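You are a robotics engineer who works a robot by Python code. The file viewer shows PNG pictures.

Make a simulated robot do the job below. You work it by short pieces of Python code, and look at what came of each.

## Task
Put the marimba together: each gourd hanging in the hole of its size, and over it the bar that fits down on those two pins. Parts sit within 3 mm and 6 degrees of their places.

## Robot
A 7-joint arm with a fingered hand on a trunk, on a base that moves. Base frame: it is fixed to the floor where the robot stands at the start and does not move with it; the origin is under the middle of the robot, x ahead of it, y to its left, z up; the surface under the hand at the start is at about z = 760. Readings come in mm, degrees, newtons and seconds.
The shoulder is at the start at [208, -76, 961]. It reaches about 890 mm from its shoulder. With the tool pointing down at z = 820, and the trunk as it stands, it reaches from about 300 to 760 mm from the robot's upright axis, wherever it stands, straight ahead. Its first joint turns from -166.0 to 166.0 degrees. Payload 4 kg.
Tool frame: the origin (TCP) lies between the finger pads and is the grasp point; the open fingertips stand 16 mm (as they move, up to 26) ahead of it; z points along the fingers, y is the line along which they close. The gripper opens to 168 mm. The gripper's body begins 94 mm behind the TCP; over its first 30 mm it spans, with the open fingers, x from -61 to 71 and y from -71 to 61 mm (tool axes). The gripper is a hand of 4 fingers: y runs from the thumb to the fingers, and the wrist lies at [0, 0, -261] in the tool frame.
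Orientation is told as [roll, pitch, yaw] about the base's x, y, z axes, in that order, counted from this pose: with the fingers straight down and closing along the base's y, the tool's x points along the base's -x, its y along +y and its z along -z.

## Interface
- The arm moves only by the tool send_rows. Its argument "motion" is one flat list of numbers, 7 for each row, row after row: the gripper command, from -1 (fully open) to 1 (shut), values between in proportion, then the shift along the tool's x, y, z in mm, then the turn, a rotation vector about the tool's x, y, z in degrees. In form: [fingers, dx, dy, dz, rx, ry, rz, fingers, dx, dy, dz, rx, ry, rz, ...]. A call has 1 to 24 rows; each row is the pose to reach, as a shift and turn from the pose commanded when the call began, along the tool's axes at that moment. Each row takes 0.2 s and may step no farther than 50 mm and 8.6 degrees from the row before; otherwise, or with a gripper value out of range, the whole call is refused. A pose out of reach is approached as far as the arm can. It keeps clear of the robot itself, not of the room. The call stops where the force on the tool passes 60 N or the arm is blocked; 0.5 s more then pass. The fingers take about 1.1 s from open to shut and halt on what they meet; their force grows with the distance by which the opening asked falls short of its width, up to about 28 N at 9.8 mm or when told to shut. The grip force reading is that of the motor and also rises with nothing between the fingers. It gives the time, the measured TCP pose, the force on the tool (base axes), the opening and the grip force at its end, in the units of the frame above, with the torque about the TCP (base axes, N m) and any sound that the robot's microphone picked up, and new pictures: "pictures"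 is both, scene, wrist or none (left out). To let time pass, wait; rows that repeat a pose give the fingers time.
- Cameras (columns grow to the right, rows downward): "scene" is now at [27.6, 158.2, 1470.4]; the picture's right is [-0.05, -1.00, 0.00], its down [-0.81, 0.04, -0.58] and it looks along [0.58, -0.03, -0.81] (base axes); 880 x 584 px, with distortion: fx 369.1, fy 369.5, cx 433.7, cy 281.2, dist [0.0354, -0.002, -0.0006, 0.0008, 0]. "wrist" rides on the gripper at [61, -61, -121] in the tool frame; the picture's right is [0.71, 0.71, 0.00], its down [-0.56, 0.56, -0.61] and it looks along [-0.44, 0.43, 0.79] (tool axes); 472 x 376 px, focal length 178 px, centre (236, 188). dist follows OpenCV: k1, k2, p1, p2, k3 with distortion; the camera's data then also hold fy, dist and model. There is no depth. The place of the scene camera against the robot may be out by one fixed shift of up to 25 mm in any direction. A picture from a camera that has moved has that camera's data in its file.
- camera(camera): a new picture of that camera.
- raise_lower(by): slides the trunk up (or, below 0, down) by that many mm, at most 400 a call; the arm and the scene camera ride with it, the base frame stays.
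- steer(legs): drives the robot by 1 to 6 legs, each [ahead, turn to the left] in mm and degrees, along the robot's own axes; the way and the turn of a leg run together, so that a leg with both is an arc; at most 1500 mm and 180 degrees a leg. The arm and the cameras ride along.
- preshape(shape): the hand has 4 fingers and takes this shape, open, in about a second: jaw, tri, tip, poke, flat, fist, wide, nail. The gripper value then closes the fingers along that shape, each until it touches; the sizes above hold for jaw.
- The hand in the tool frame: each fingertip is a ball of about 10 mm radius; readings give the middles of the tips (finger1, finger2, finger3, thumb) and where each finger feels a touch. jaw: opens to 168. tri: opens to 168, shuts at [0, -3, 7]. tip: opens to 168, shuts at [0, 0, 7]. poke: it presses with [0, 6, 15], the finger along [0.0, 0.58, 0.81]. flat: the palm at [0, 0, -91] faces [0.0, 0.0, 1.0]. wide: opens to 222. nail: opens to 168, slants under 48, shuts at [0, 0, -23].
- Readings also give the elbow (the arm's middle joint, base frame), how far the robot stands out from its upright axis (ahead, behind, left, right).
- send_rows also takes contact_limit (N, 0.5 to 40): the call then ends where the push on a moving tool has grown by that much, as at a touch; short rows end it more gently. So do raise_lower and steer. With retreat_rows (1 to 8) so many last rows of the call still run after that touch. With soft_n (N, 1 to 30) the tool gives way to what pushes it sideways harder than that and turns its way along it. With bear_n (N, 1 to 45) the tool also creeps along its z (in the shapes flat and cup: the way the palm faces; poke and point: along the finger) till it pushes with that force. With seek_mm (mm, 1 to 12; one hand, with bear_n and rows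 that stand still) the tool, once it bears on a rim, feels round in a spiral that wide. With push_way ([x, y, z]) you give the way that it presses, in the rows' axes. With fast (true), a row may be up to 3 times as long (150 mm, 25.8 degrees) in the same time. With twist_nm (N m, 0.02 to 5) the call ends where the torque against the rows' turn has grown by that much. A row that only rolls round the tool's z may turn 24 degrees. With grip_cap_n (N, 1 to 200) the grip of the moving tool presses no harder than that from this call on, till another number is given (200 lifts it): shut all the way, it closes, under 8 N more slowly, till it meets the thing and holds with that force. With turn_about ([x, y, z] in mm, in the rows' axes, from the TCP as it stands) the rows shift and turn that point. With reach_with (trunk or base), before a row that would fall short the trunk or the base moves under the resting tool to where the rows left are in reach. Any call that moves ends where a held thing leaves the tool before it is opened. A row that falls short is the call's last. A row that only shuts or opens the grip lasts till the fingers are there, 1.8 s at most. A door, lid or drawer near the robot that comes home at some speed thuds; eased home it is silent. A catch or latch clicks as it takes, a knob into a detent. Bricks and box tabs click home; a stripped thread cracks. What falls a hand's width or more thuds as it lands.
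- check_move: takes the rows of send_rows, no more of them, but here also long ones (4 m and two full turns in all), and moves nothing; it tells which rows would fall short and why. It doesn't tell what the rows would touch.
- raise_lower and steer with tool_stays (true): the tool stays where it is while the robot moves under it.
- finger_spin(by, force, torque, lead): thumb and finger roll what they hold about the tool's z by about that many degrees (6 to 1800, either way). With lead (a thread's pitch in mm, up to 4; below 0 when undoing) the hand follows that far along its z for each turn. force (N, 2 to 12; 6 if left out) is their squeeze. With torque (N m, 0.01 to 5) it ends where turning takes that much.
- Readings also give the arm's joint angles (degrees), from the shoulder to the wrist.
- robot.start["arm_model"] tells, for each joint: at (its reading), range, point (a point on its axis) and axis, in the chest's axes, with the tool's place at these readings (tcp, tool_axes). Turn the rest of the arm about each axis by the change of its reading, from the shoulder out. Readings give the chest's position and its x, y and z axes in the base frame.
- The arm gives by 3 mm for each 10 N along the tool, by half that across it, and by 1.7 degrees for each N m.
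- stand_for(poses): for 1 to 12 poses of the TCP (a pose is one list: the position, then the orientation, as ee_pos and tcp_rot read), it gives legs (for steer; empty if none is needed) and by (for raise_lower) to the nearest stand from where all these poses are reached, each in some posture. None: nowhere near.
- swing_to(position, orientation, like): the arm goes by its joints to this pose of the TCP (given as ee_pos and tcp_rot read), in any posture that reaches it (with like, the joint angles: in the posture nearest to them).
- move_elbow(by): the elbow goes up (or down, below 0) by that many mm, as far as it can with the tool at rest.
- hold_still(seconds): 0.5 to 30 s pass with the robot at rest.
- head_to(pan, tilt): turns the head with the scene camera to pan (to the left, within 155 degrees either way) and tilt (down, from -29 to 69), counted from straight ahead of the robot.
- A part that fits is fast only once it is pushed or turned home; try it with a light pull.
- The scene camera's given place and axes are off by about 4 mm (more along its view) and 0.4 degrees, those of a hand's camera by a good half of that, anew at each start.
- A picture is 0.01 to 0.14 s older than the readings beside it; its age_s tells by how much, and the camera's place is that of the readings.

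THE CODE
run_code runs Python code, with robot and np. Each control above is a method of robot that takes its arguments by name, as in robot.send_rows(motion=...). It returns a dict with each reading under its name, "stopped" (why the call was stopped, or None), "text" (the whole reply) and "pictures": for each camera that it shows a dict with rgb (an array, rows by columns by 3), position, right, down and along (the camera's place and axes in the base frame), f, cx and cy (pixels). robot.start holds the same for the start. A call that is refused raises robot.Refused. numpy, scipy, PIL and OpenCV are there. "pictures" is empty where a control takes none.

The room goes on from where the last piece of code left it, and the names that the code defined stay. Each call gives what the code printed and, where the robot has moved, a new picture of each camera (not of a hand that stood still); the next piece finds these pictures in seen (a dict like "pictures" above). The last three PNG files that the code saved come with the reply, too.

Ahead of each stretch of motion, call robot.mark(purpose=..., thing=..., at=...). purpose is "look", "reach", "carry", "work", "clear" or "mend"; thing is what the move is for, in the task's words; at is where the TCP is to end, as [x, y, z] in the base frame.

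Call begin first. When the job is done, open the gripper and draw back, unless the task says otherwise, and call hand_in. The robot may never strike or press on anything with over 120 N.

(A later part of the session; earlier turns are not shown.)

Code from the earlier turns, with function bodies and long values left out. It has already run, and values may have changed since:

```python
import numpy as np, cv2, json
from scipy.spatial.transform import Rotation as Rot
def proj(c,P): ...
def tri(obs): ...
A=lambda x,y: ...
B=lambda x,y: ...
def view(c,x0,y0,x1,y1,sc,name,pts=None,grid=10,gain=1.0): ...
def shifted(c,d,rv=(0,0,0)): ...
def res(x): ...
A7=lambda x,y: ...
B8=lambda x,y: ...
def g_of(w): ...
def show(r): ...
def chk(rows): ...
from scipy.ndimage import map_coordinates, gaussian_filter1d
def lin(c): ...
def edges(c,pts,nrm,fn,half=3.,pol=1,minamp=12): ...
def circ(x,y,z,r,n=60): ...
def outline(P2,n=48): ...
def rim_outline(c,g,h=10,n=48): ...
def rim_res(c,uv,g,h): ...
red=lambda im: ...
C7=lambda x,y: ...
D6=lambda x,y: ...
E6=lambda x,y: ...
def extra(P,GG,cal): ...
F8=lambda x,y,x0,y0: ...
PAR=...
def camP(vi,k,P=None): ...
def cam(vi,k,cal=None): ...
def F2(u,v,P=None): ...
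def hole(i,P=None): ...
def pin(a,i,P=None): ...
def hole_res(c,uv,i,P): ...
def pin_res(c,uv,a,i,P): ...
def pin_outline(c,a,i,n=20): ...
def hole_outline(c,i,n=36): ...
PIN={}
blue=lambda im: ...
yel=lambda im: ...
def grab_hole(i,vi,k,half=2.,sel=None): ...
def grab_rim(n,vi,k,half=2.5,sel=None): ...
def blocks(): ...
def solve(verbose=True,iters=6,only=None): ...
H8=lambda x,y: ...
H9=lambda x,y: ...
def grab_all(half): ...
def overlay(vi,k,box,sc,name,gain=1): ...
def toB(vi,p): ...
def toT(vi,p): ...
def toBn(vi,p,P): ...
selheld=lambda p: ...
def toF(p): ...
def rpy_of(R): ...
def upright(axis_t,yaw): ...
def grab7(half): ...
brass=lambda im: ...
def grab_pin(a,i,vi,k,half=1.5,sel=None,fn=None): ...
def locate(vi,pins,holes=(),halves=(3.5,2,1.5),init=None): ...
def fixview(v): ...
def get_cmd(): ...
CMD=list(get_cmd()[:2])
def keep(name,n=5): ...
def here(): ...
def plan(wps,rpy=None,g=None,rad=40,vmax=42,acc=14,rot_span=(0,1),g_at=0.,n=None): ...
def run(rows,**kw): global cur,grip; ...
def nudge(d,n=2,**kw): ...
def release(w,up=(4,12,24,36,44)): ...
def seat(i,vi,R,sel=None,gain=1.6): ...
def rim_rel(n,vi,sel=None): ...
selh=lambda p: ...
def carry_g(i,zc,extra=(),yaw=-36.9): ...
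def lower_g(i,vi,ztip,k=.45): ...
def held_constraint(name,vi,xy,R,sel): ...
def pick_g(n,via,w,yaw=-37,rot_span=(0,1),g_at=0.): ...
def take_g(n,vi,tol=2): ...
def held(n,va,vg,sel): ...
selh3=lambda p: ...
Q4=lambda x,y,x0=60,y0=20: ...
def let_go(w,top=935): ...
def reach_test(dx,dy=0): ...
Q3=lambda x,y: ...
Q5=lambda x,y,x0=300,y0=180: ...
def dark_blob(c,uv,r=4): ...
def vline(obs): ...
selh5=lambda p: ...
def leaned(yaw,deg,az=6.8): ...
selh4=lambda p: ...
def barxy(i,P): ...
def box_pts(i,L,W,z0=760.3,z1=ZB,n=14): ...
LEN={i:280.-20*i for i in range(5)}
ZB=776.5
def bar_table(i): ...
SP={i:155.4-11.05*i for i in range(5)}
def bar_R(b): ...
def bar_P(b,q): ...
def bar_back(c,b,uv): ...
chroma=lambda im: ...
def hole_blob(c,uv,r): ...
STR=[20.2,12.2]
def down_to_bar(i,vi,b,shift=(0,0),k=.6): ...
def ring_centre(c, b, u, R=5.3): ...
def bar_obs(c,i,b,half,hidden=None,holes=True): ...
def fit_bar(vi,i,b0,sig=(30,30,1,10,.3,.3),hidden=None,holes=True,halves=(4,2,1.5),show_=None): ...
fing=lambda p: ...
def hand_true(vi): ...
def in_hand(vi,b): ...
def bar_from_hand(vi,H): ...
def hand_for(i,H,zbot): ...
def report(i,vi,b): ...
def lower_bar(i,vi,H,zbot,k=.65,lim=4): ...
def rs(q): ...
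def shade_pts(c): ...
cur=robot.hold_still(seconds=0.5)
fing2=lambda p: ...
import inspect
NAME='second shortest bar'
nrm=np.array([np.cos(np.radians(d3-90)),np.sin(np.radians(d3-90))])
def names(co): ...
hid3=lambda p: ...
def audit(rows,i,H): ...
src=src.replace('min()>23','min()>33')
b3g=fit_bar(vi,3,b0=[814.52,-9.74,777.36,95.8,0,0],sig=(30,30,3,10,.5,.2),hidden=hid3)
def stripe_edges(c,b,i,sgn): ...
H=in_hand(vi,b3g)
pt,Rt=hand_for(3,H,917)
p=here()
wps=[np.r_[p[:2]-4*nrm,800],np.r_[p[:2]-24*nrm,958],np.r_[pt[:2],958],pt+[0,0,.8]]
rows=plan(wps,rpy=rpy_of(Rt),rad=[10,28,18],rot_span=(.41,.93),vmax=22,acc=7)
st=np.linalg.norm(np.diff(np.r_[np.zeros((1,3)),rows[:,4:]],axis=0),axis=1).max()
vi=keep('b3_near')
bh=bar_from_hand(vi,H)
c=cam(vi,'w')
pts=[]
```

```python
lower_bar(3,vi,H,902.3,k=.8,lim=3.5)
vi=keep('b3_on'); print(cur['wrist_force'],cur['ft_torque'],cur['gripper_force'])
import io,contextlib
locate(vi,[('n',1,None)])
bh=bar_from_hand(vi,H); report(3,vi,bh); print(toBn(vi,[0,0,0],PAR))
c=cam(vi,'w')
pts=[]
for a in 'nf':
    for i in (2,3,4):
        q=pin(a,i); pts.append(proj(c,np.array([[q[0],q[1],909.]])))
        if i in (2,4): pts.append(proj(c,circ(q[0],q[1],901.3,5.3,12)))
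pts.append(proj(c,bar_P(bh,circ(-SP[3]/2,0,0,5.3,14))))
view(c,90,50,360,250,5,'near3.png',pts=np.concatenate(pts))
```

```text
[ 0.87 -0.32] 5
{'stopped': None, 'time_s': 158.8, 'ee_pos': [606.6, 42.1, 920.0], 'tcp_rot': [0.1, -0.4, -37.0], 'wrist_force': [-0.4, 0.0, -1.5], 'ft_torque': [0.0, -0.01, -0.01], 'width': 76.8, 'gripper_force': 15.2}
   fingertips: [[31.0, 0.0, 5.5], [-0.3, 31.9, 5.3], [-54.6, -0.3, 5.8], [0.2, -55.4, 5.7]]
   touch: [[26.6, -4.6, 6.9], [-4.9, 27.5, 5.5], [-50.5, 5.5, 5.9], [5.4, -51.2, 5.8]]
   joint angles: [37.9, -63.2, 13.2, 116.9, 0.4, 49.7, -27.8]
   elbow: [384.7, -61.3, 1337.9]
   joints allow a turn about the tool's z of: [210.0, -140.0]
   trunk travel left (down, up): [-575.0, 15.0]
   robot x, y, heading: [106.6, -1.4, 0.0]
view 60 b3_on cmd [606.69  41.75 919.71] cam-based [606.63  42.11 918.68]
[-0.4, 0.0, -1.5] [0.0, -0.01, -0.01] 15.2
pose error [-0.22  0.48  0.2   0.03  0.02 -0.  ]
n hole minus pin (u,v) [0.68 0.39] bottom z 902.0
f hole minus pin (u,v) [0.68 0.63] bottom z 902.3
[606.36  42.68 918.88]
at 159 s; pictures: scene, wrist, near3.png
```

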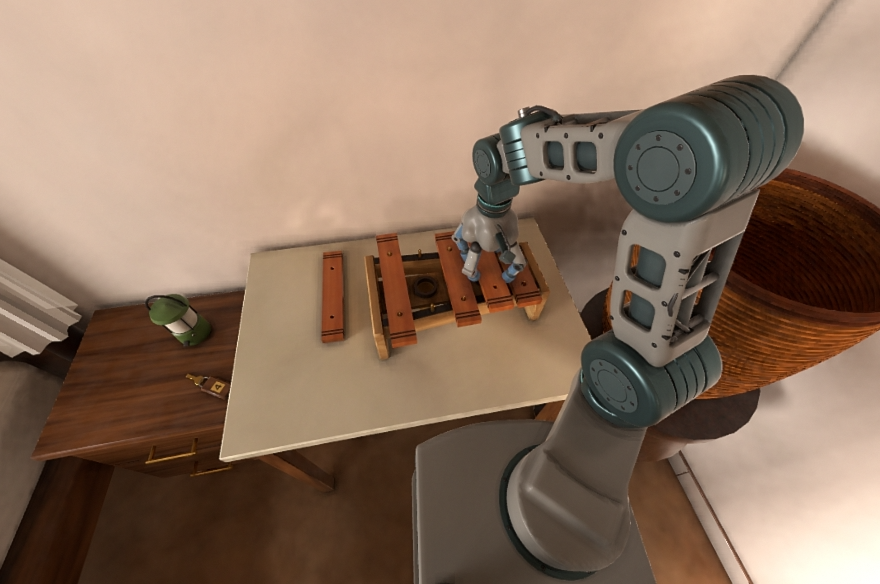

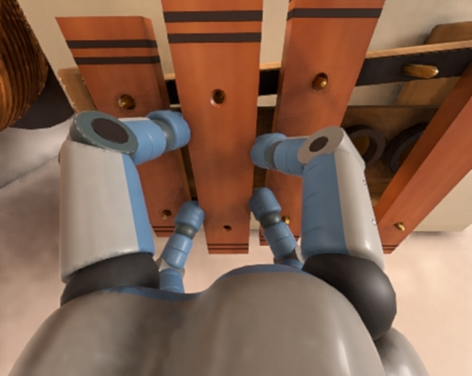

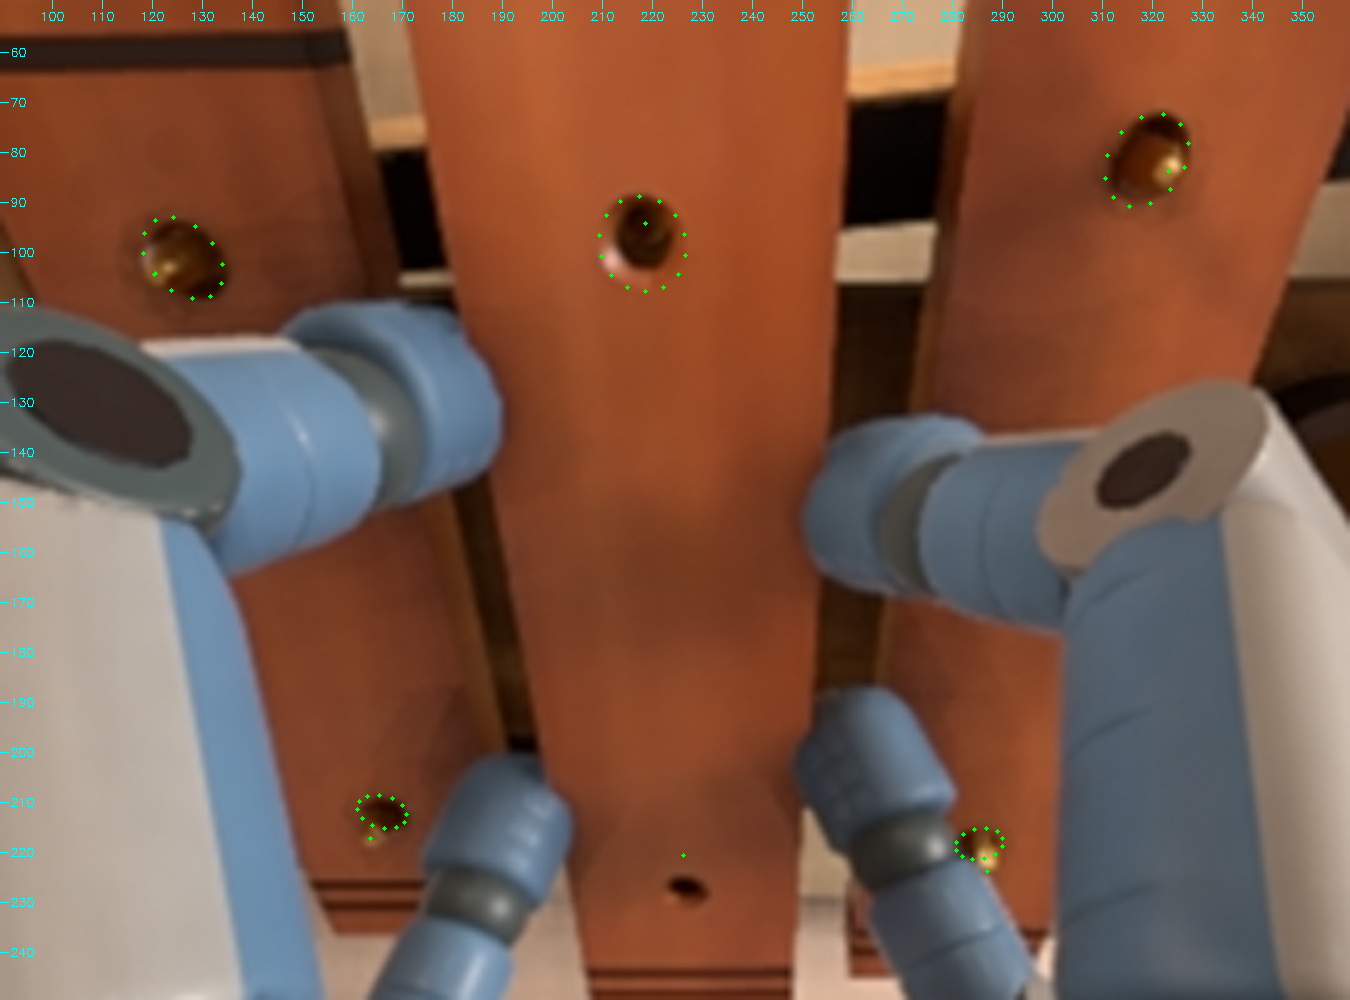

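```python
let_go(106,top=948)
vi=keep('b3_done'); print(cur['wrist_force'])
locate(vi,[('n',1,None)])
hid=lambda p:(p[:,1]>95)&(p[:,1]<160)|((p[:,1]>200)&(p[:,1]<240))
b=fit_bar(vi,3,b0=[*hole(3),901.5,8.3,0,0],sig=(30,30,10,10,3,.3),holes=False,hidden=hid,show_='fit3.png'); report(3,vi,b)
```

```text
{'stopped': None, 'time_s': 161.4, 'ee_pos': [605.9, 41.6, 948.8], 'tcp_rot': [0.1, -0.4, -37.0], 'wrist_force': [-0.6, 0.0, -0.4], 'ft_torque': [-0.02, -0.01, 0.02], 'width': 105.7, 'gripper_force': 0.0}
   fingertips: [[62.2, -0.3, 6.8], [0.1, 62.1, 6.7], [-63.0, -0.3, 7.7], [-0.3, -63.1, 6.3]]
   joint angles: [37.5, -62.6, 9.7, 114.9, 0.4, 55.0, -28.1]
   elbow: [374.1, -67.4, 1344.5]
   joints allow a turn about the tool's z of: [210.0, -140.0]
   trunk travel left (down, up): [-575.0, 15.0]
   robot x, y, heading: [106.6, -1.4, 0.0]
view 61 b3_done cmd [606.69  41.75 948.  ] cam-based [605.23  42.09 947.14]
[-0.6, 0.0, -0.4]
pose error [ 1.07  0.1   0.07  0.   -0.05 -0.03]
bar 3 [603.33  33.45 901.83   8.07  -1.07   0.  ] {-1: (30, 0.0, 0.34), 1: (30, 0.0, 0.33), ('st', 1): (7, -0.0, 0.07)}
n hole minus pin (u,v) [-3.61  0.34] bottom z 884.7
f hole minus pin (u,v) [-3.63 -0.21] bottom z 887.0
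at 161 s; pictures: scene, wrist, fit3.png
```

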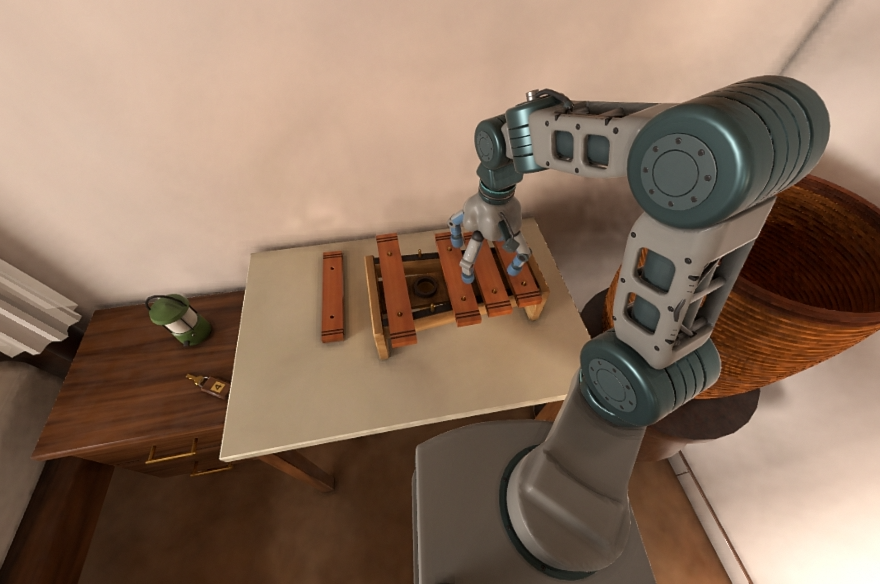

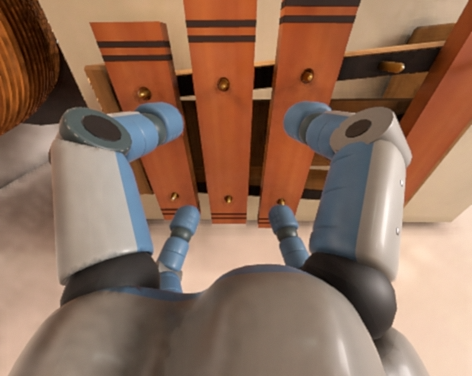

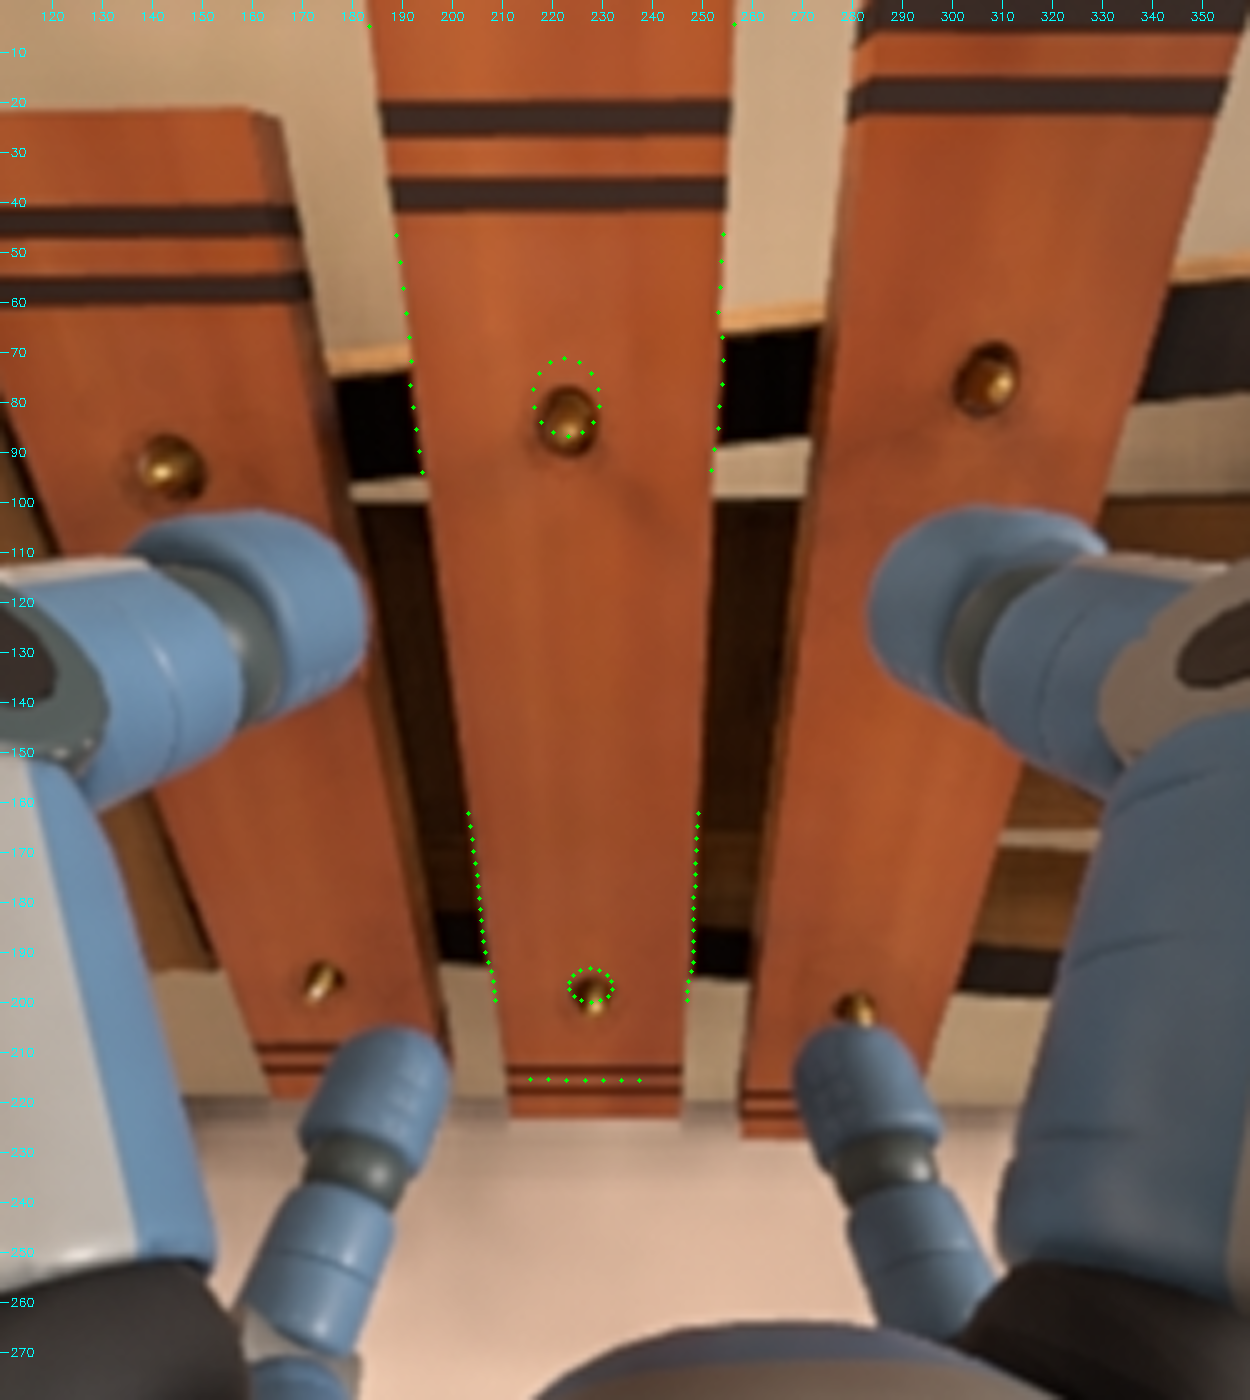

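```python
src=src.replace("if not(p[:,1].min()>33 and p[:,1].max()<262): continue","if not(proj(c,bar_P(b,q+[-10.5,0,0]))[:,1].min()>1 and p[:,1].max()<262): continue"); exec(src)
b=fit_bar(vi,3,b0=[*hole(3),901.5,8.3,0,0],sig=(30,30,10,10,3,.3),holes=False,hidden=hid); report(3,vi,b)
```

```text
bar 3 [607.08  33.9  900.59   7.99   0.19  -0.01] {-1: (31, -0.13, 0.38), 1: (31, 0.13, 0.38), ('st', -1): (7, 0.04, 0.16), ('st', 1): (7, -0.16, 0.06)}
n hole minus pin (u,v) [-0.19  0.33] bottom z 884.8
f hole minus pin (u,v) [-0.2  -0.39] bottom z 884.4
at 161 s; pictures: none, as the robot has not moved
```

```python
NAME='second longest bar'
m1,d1=bar_table(1)
rows=plan([np.r_[m1,955],np.r_[m1,815]],rpy=[0,0,d1-45],g=g_of(96),rad=45,rot_span=(0,.7),vmax=42,acc=12)
pc,Rc=CMD
for rr in rows:
    q=pc+Rc@rr[1:4]; print(q.round(0),toF(q)[0].round(0))
robot.mark(purpose='reach',thing=NAME,at=[float(m1[0]),float(m1[1]),779.])
r=run(rows)
vi=keep('b1_hi')
b=fit_bar(vi,1,b0=[*m1,ZB,d1,0,0],show_='fit1.png')
```

```text
[608.  54. 948.] [  4. -47.]
[611.  77. 949.] [ 10. -24.]
[615. 113. 949.] [19. 11.]
[620. 154. 950.] [30. 51.]
[625. 195. 951.] [41. 91.]
[630. 237. 952.] [ 52. 131.]
[635. 278. 953.] [ 63. 172.]
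[640. 320. 954.] [ 74. 212.]
[645. 361. 953.] [ 85. 252.]
[648. 391. 928.] [ 92. 281.]
[649. 393. 886.] [ 93. 283.]
[649. 393. 851.] [ 93. 283.]
[649. 393. 827.] [ 93. 283.]
[649. 393. 815.] [ 93. 283.]
{'stopped': None, 'time_s': 164.6, 'ee_pos': [648.9, 395.0, 814.3], 'tcp_rot': [0.3, 0.0, -39.3], 'wrist_force': [-0.9, 0.6, -0.1], 'ft_torque': [-0.02, 0.02, -0.01], 'width': 95.6, 'gripper_force': 0.0}
   fingertips: [[57.8, -0.3, 7.1], [0.4, 57.2, 7.0], [-56.9, 1.0, 7.3], [-0.1, -56.3, 5.9]]
   joint angles: [-4.1, -46.4, 55.9, 68.3, 0.0, 55.5, -0.2]
   elbow: [485.4, 195.9, 1207.0]
   joints allow a turn about the tool's z of: [180.0, -170.0]
   trunk travel left (down, up): [-575.0, 15.0]
   robot x, y, heading: [106.6, -1.4, 0.0]
view 62 b1_hi cmd [648.68 392.9  815.  ] cam-based [649.04 394.49 814.03]
bar 1 [649.71 391.88 776.17   5.89   0.07  -0.02] {-1: (60, 0.01, 0.09), 1: (60, -0.04, 0.11), ('st', 1): (7, -0.0, 0.16), ('h', -1): [-0.7, 0.0]}
at 165 s; pictures: scene, wrist, fit1.png
```

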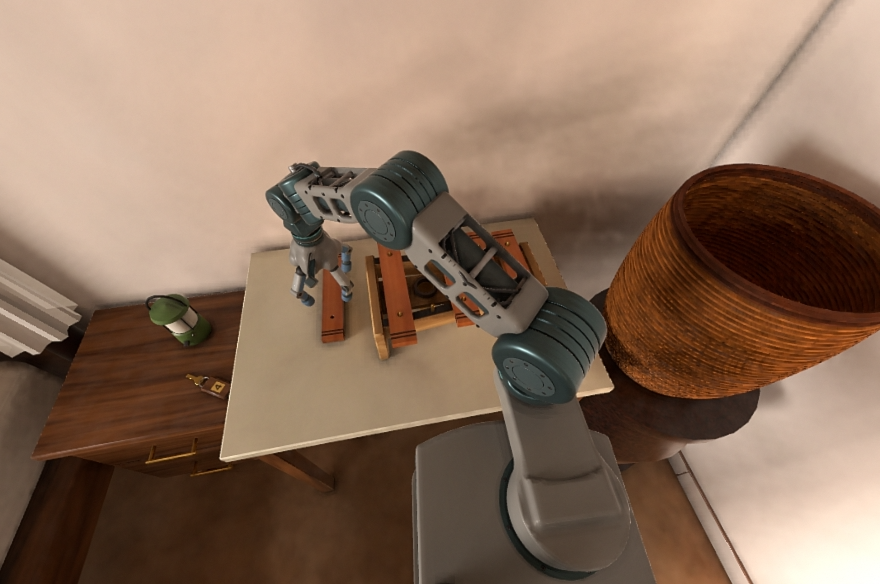

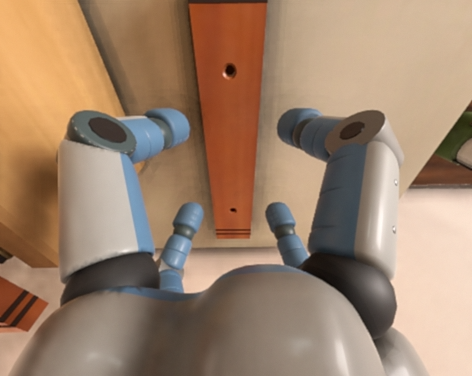

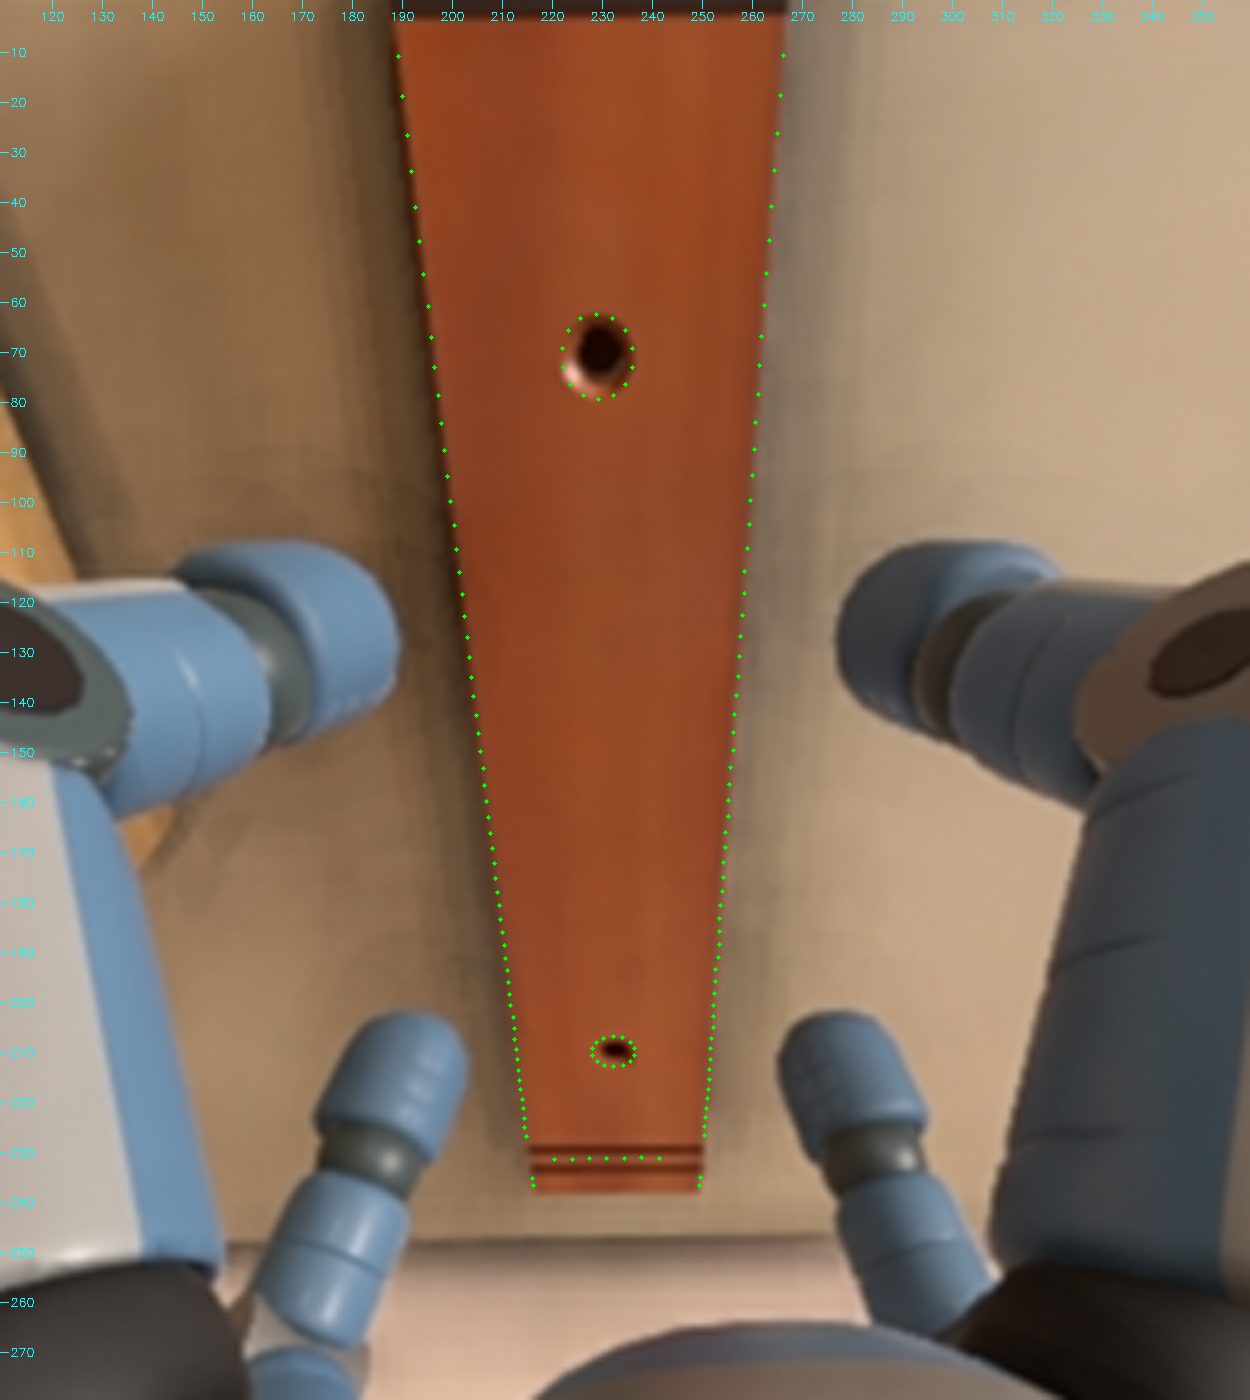

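```python
down_to_bar(1,vi,b)
print(cur['wrist_force'],cur['stopped'])
if not cur['stopped']:
    run([[1,0,0,0,0,0,0]],grip_cap_n=15)
    vi=keep('b1_grip')
    b1g=fit_bar(vi,1,b0=np.r_[b[:2],ZB,b[3],0,0],sig=(30,30,3,10,.5,.2),hidden=fing,show_='fit1.png')
    H=in_hand(vi,b1g); print(H[0],Rot.from_matrix(H[1]).as_euler('ZYX',degrees=True))
    pt,Rt=hand_for(1,H,917); print(pt,rpy_of(Rt))
```

```text
{'stopped': None, 'time_s': 166.5, 'ee_pos': [650.1, 392.8, 778.9], 'tcp_rot': [0.3, 0.0, -39.3], 'wrist_force': [-0.3, 0.7, 0.0], 'ft_torque': [0.03, 0.03, 0.04], 'width': 95.6, 'gripper_force': 0.1}
   fingertips: [[57.8, -0.3, 7.1], [0.4, 57.2, 7.0], [-56.9, 1.0, 7.3], [-0.1, -56.3, 5.9]]
   joint angles: [-4.5, -45.6, 60.3, 68.2, 0.0, 51.3, -0.5]
   elbow: [492.9, 200.9, 1191.3]
   joints allow a turn about the tool's z of: [180.0, -170.0]
   trunk travel left (down, up): [-575.0, 15.0]
   robot x, y, heading: [106.6, -1.4, 0.0]
[-0.3, 0.7, 0.0] None
{'stopped': None, 'time_s': 168.2, 'ee_pos': [650.1, 392.8, 778.7], 'tcp_rot': [0.3, -0.1, -39.3], 'wrist_force': [-0.1, -0.6, -0.6], 'ft_torque': [-0.02, -0.04, 0.0], 'width': 69.2, 'gripper_force': 15.0}
   mean force: [0.15, -0.01, 0.23]
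   fingertips: [[43.2, 0.3, 5.9], [0.1, 42.9, 5.5], [-43.5, 0.3, 7.2], [0.0, -42.7, 5.9]]
   touch: [[39.0, -4.7, 6.3], [-4.2, 39.0, 6.1], [-38.5, 4.8, 6.6], [5.1, -37.7, 5.8]]
   joint angles: [-4.4, -45.7, 60.3, 68.3, 0.1, 51.1, -0.5]
   elbow: [492.9, 200.9, 1191.3]
   joints allow a turn about the tool's z of: [180.0, -170.0]
   trunk travel left (down, up): [-575.0, 15.0]
   robot x, y, heading: [106.6, -1.4, 0.0]
view 63 b1_grip cmd [649.49 390.92 778.7 ] cam-based [650.31 392.01 777.43]
bar 1 [650.76 391.99 777.13   5.71   0.07   0.01] {-1: (29, 0.03, 0.17), 1: (29, -0.07, 0.17), ('st', 1): (7, 0.07, 0.32), ('h', -1): [-0.4, 0.1]}
[-0.35  0.26  0.31] [134.91  -0.36 179.81]
[587.63 164.67 933.3 ] [  0.38  -0.12 -36.76]
at 168 s; pictures: scene, wrist, fit1.png
```

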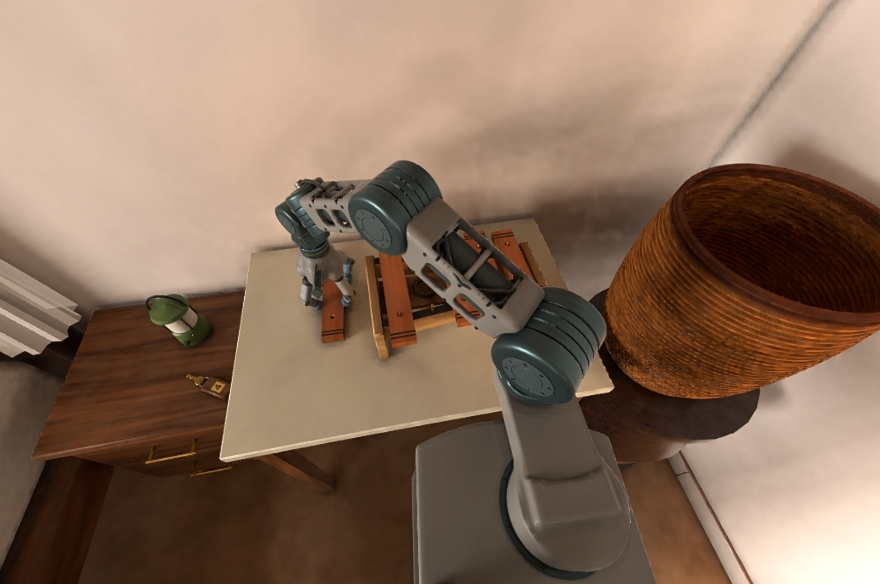

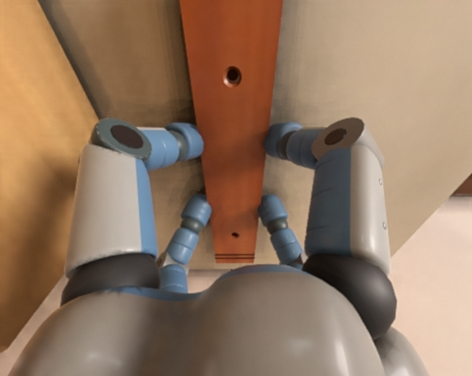

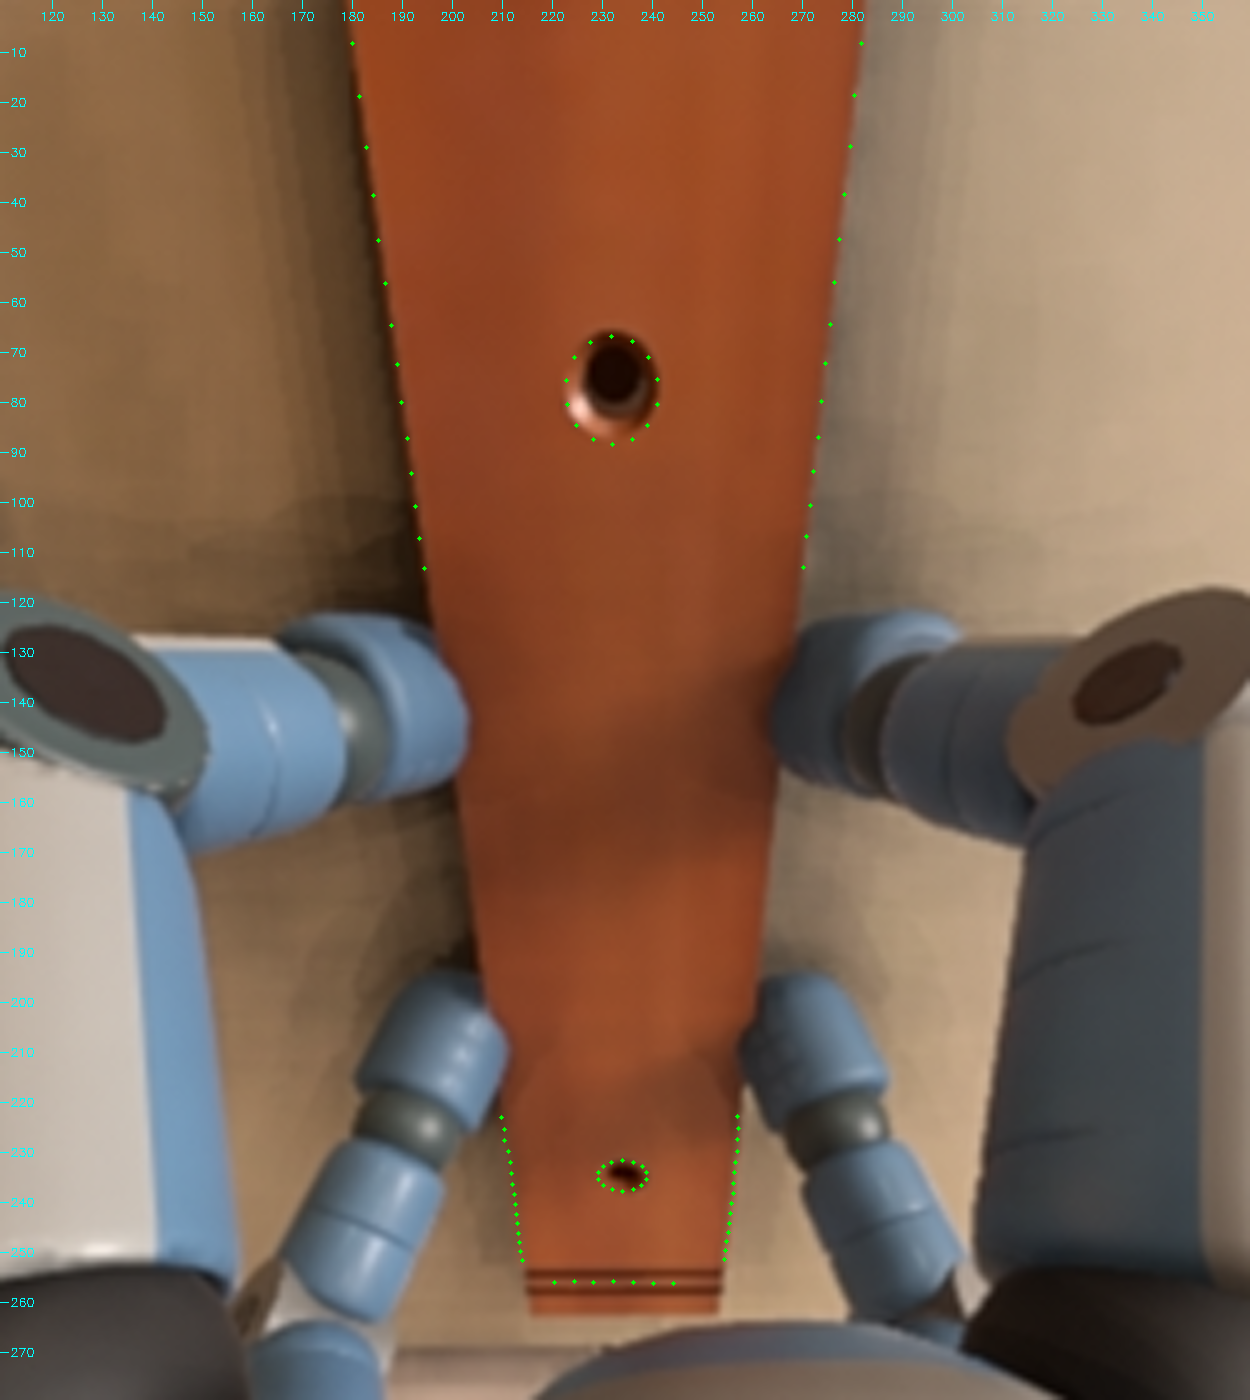

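```python
b1g[:2]-=.45*np.array([np.cos(np.radians(b1g[3])),np.sin(np.radians(b1g[3]))])
H=in_hand(vi,b1g); H1=H
pt,Rt=hand_for(1,H,917); p=here()
rows=plan([np.r_[p[:2],958],np.r_[pt[:2],958],pt+[0,0,.8]],rpy=rpy_of(Rt),rad=[45,20],rot_span=(.3,.85),vmax=34,acc=8)
pc,Rc=CMD
for rr in rows:
    q=pc+Rc@rr[1:4]; print(q.round(0),toF(q)[0].round(0))
robot.mark(purpose='carry',thing=NAME,at=[float(pt[0]),float(pt[1]),912.])
r=run(rows)
vi=keep('b1_near'); print(cur['wrist_force'],cur['gripper_force'])
def pinview(vi,i,H,nb,box=(60,40,410,260)):
    c=cam(vi,'w'); bh=bar_from_hand(vi,H); pts=[]
    for a in 'nf':
        for j in list(nb)+[i]:
            q=pin(a,j); pts.append(proj(c,np.array([[q[0],q[1],909.]])))
            if j!=i: pts.append(proj(c,circ(q[0],q[1],901.3,5.3,12)))
    pts.append(proj(c,bar_P(bh,circ(-SP[i]/2,0,0,5.3,14))))
    view(c,*box,4.5 if False else 4,'near.png',pts=np.concatenate(pts))
PAR[f'v{vi}w']=np.zeros(6)
report(1,vi,bar_from_hand(vi,H)); pinview(vi,1,H,(0,2,3),box=(30,30,410,260))
```

```text
[649. 391. 786.] [ 94. 281.]
[649. 391. 802.] [ 94. 281.]
[649. 391. 825.] [ 94. 281.]
[649. 391. 855.] [ 94. 281.]
[649. 391. 888.] [ 94. 281.]
[649. 391. 920.] [ 93. 281.]
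[646. 378. 949.] [ 88. 268.]
[638. 348. 958.] [ 76. 240.]
[629. 317. 958.] [ 63. 211.]
[621. 286. 958.] [ 50. 181.]
[612. 254. 958.] [ 37. 151.]
[604. 223. 958.] [ 24. 121.]
[596. 193. 958.] [12. 93.]
[590. 172. 955.] [ 3. 73.]
[588. 165. 942.] [ 0. 66.]
[588. 165. 934.] [ 0. 66.]
{'stopped': None, 'time_s': 171.9, 'ee_pos': [587.8, 165.1, 933.5], 'tcp_rot': [0.4, -0.1, -36.9], 'wrist_force': [0.4, 0.1, -1.5], 'ft_torque': [-0.03, 0.01, 0.02], 'width': 69.1, 'gripper_force': 14.5}
   fingertips: [[43.2, 0.3, 5.9], [0.1, 42.9, 5.5], [-43.2, -0.3, 6.2], [0.0, -42.7, 5.9]]
   touch: [[39.1, -4.6, 6.7], [-4.9, 39.4, 5.5], [-38.2, 4.6, 6.0], [4.3, -37.8, 5.7]]
   joint angles: [24.2, -65.1, 14.5, 111.6, 0.0, 53.5, -12.1]
   elbow: [396.6, -1.1, 1334.3]
   joints allow a turn about the tool's z of: [190.0, -160.0]
   trunk travel left (down, up): [-575.0, 15.0]
   robot x, y, heading: [106.6, -1.4, 0.0]
view 64 b1_near cmd [588.08 164.74 934.1 ] cam-based [588.81 166.45 933.29]
[0.4, 0.1, -1.5] 14.5
n hole minus pin (u,v) [1.   1.94] bottom z 916.9
f hole minus pin (u,v) [1.   1.28] bottom z 917.1
at 172 s; pictures: scene, wrist, near.png
```

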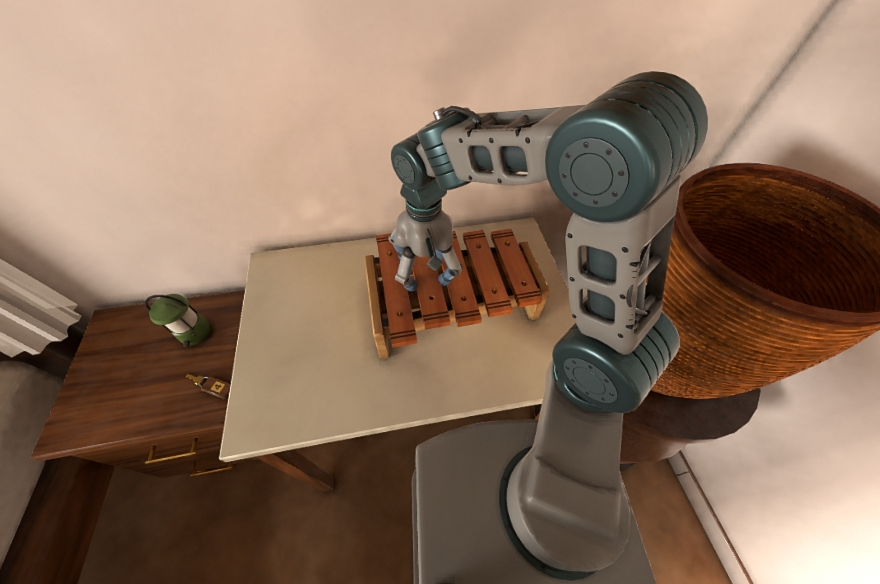

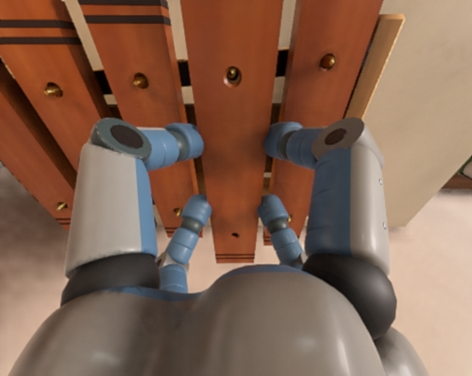

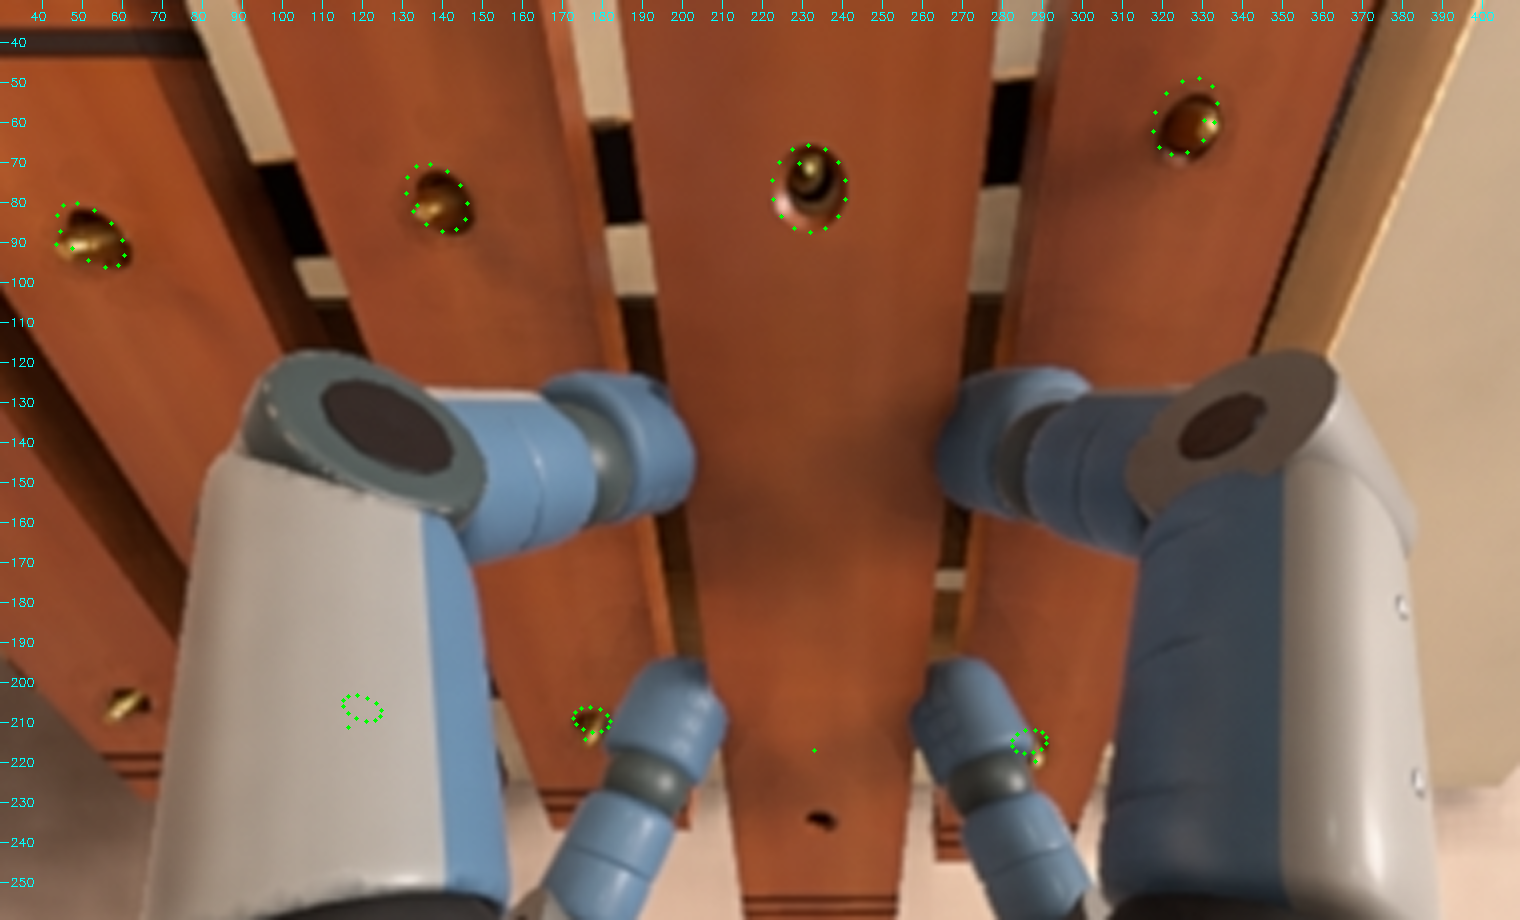

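```python
yu=np.radians(8.3); U=np.array([np.cos(yu),np.sin(yu),0]); V=np.array([-np.sin(yu),np.cos(yu),0])
PAR[f'v{vi}w']=np.r_[-1.0*U-.75*V,0,0,0]
report(1,vi,bar_from_hand(vi,H))
lower_bar(1,vi,H,899.5,k=.8,lim=3.5)
vi=keep('b1_on'); print(cur['wrist_force'],cur['ft_torque'],cur['gripper_force'])
PAR[f'v{vi}w']=np.zeros(6)
report(1,vi,bar_from_hand(vi,H)); pinview(vi,1,H,(0,2,3),box=(20,30,400,270))
```

```text
n hole minus pin (u,v) [-0.   1.2] bottom z 916.9
f hole minus pin (u,v) [-0.    0.53] bottom z 917.1
[ 0.1  -0.68] 6
{'stopped': None, 'time_s': 173.4, 'ee_pos': [587.3, 163.3, 916.4], 'tcp_rot': [0.4, -0.2, -36.5], 'wrist_force': [0.2, -0.8, -1.2], 'ft_torque': [-0.01, -0.06, 0.04], 'width': 69.1, 'gripper_force': 15.2}
   fingertips: [[43.2, 0.3, 5.9], [0.1, 42.9, 5.5], [-43.2, -0.3, 6.2], [0.0, -42.7, 5.9]]
   touch: [[38.9, -5.0, 5.7], [-4.8, 39.1, 6.0], [-38.1, 4.5, 5.6], [5.8, -37.5, 6.0]]
   joint angles: [24.4, -65.3, 16.3, 113.0, 0.1, 50.3, -12.6]
   elbow: [401.9, 2.7, 1333.3]
   joints allow a turn about the tool's z of: [190.0, -160.0]
   trunk travel left (down, up): [-575.0, 15.0]
   robot x, y, heading: [106.7, -1.4, 0.0]
view 65 b1_on cmd [588.18 164.06 916.62] cam-based [587.48 164.87 915.92]
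[0.2, -0.8, -1.2] [-0.01, -0.06, 0.04] 15.2
n hole minus pin (u,v) [-0.58 -0.04] bottom z 899.6
f hole minus pin (u,v) [-0.58  0.5 ] bottom z 899.6
at 173 s; pictures: scene, wrist, near.png
```

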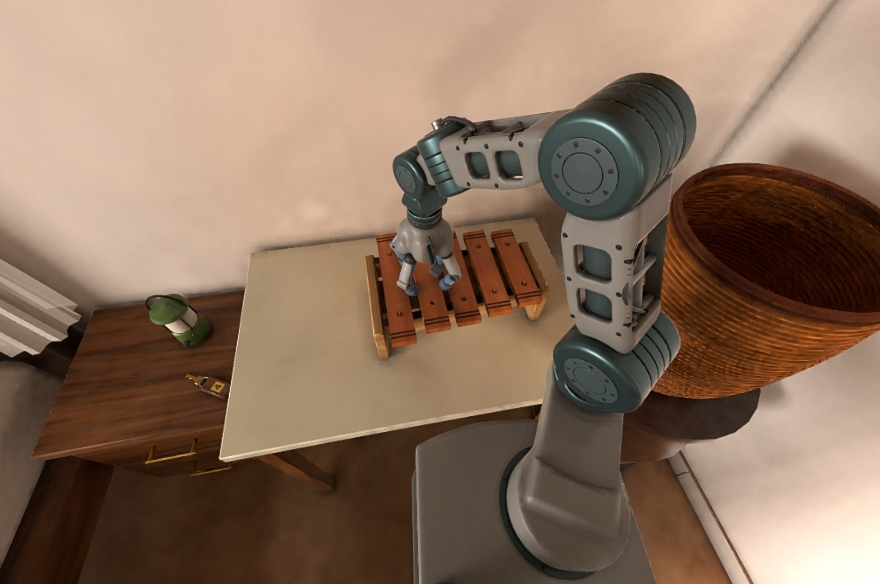

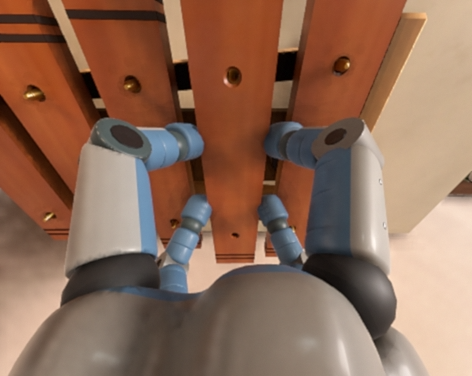

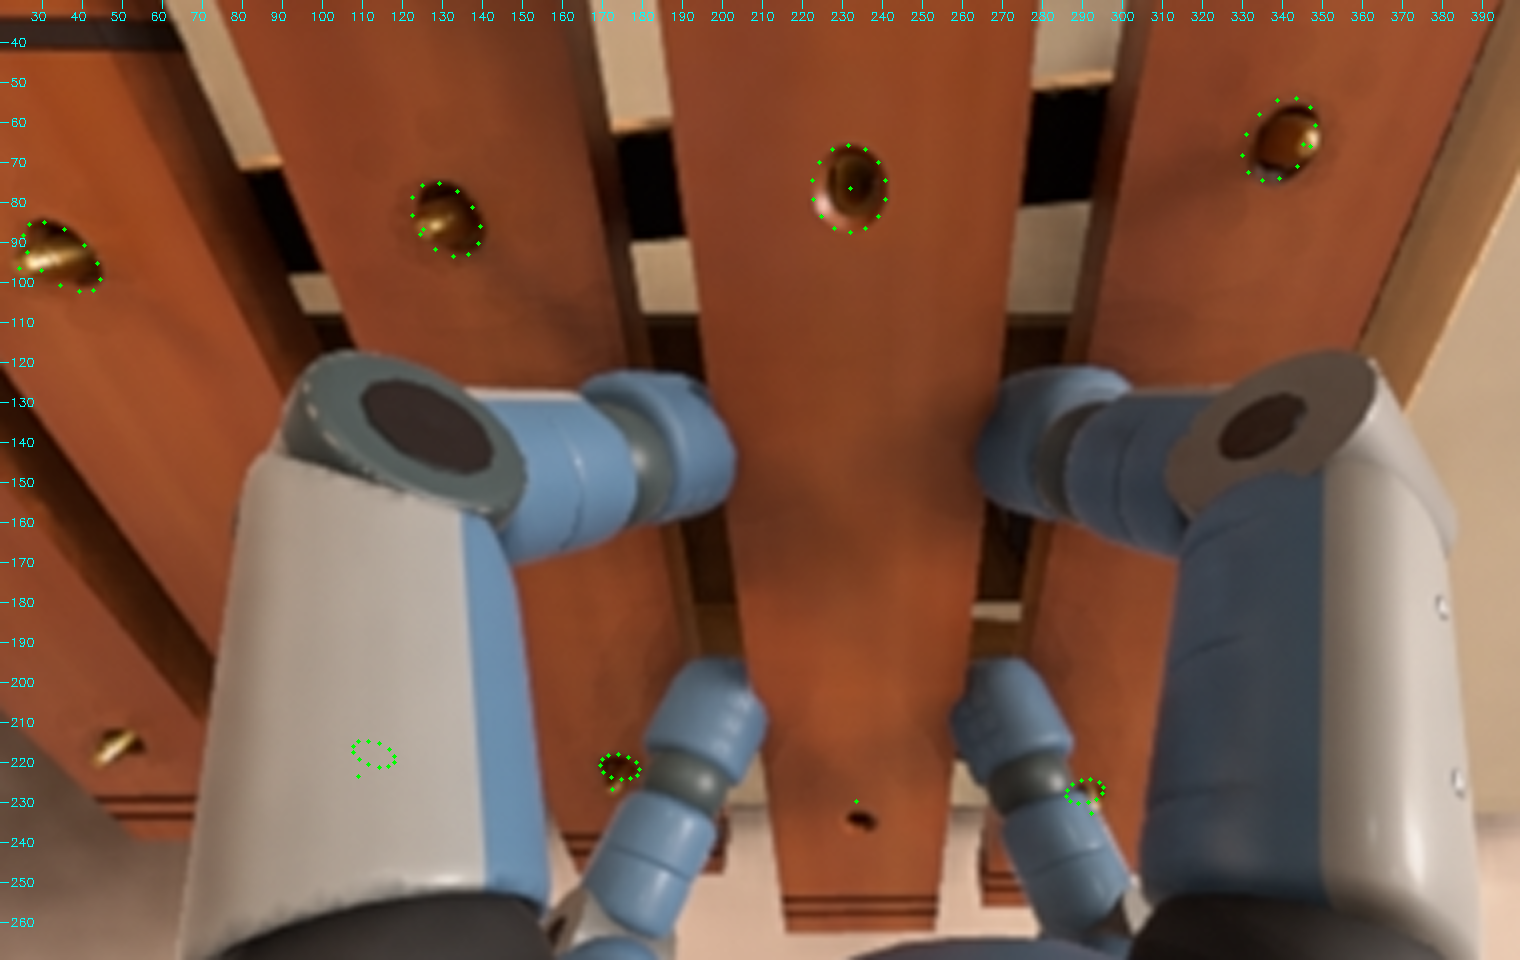

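```python
let_go(82,top=960)
vi=keep('b1_done'); print(cur['wrist_force'])
PAR[f'v{vi}w']=np.zeros(6)
hid=lambda p:(p[:,1]>105)&(p[:,1]<165)|((p[:,1]>192)&(p[:,1]<230))
b=fit_bar(vi,1,b0=[*hole(1),901.5,8.3,0,0],sig=(30,30,10,10,3,.3),holes=False,hidden=hid,show_='fit1.png'); report(1,vi,b)
```

```text
{'stopped': None, 'time_s': 175.7, 'ee_pos': [586.8, 164.1, 960.4], 'tcp_rot': [0.4, 0.0, -36.4], 'wrist_force': [0.4, 0.6, 0.2], 'ft_torque': [-0.02, 0.05, -0.04], 'width': 81.5, 'gripper_force': 0.1}
   fingertips: [[50.9, -0.2, 5.5], [-0.4, 50.6, 7.3], [-50.2, 0.1, 7.4], [-0.4, -49.9, 6.9]]
   joint angles: [23.6, -64.3, 11.3, 110.2, 0.0, 58.2, -12.8]
   elbow: [385.9, -8.4, 1339.6]
   joints allow a turn about the tool's z of: [190.0, -160.0]
   trunk travel left (down, up): [-575.0, 15.0]
   robot x, y, heading: [106.6, -1.4, 0.0]
view 66 b1_done cmd [588.18 164.06 960.  ] cam-based [587.36 163.94 959.61]
[0.4, 0.6, 0.2]
bar 1 [584.17 163.11 902.15   8.54  -1.61   0.01] {-1: (28, -0.01, 0.34), 1: (28, 0.01, 0.29), ('st', 1): (7, -0.01, 0.25)}
n hole minus pin (u,v) [-3.62 -1.24] bottom z 884.1
f hole minus pin (u,v) [-3.67 -0.7 ] bottom z 888.2
at 176 s; pictures: scene, wrist, fit1.png
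```

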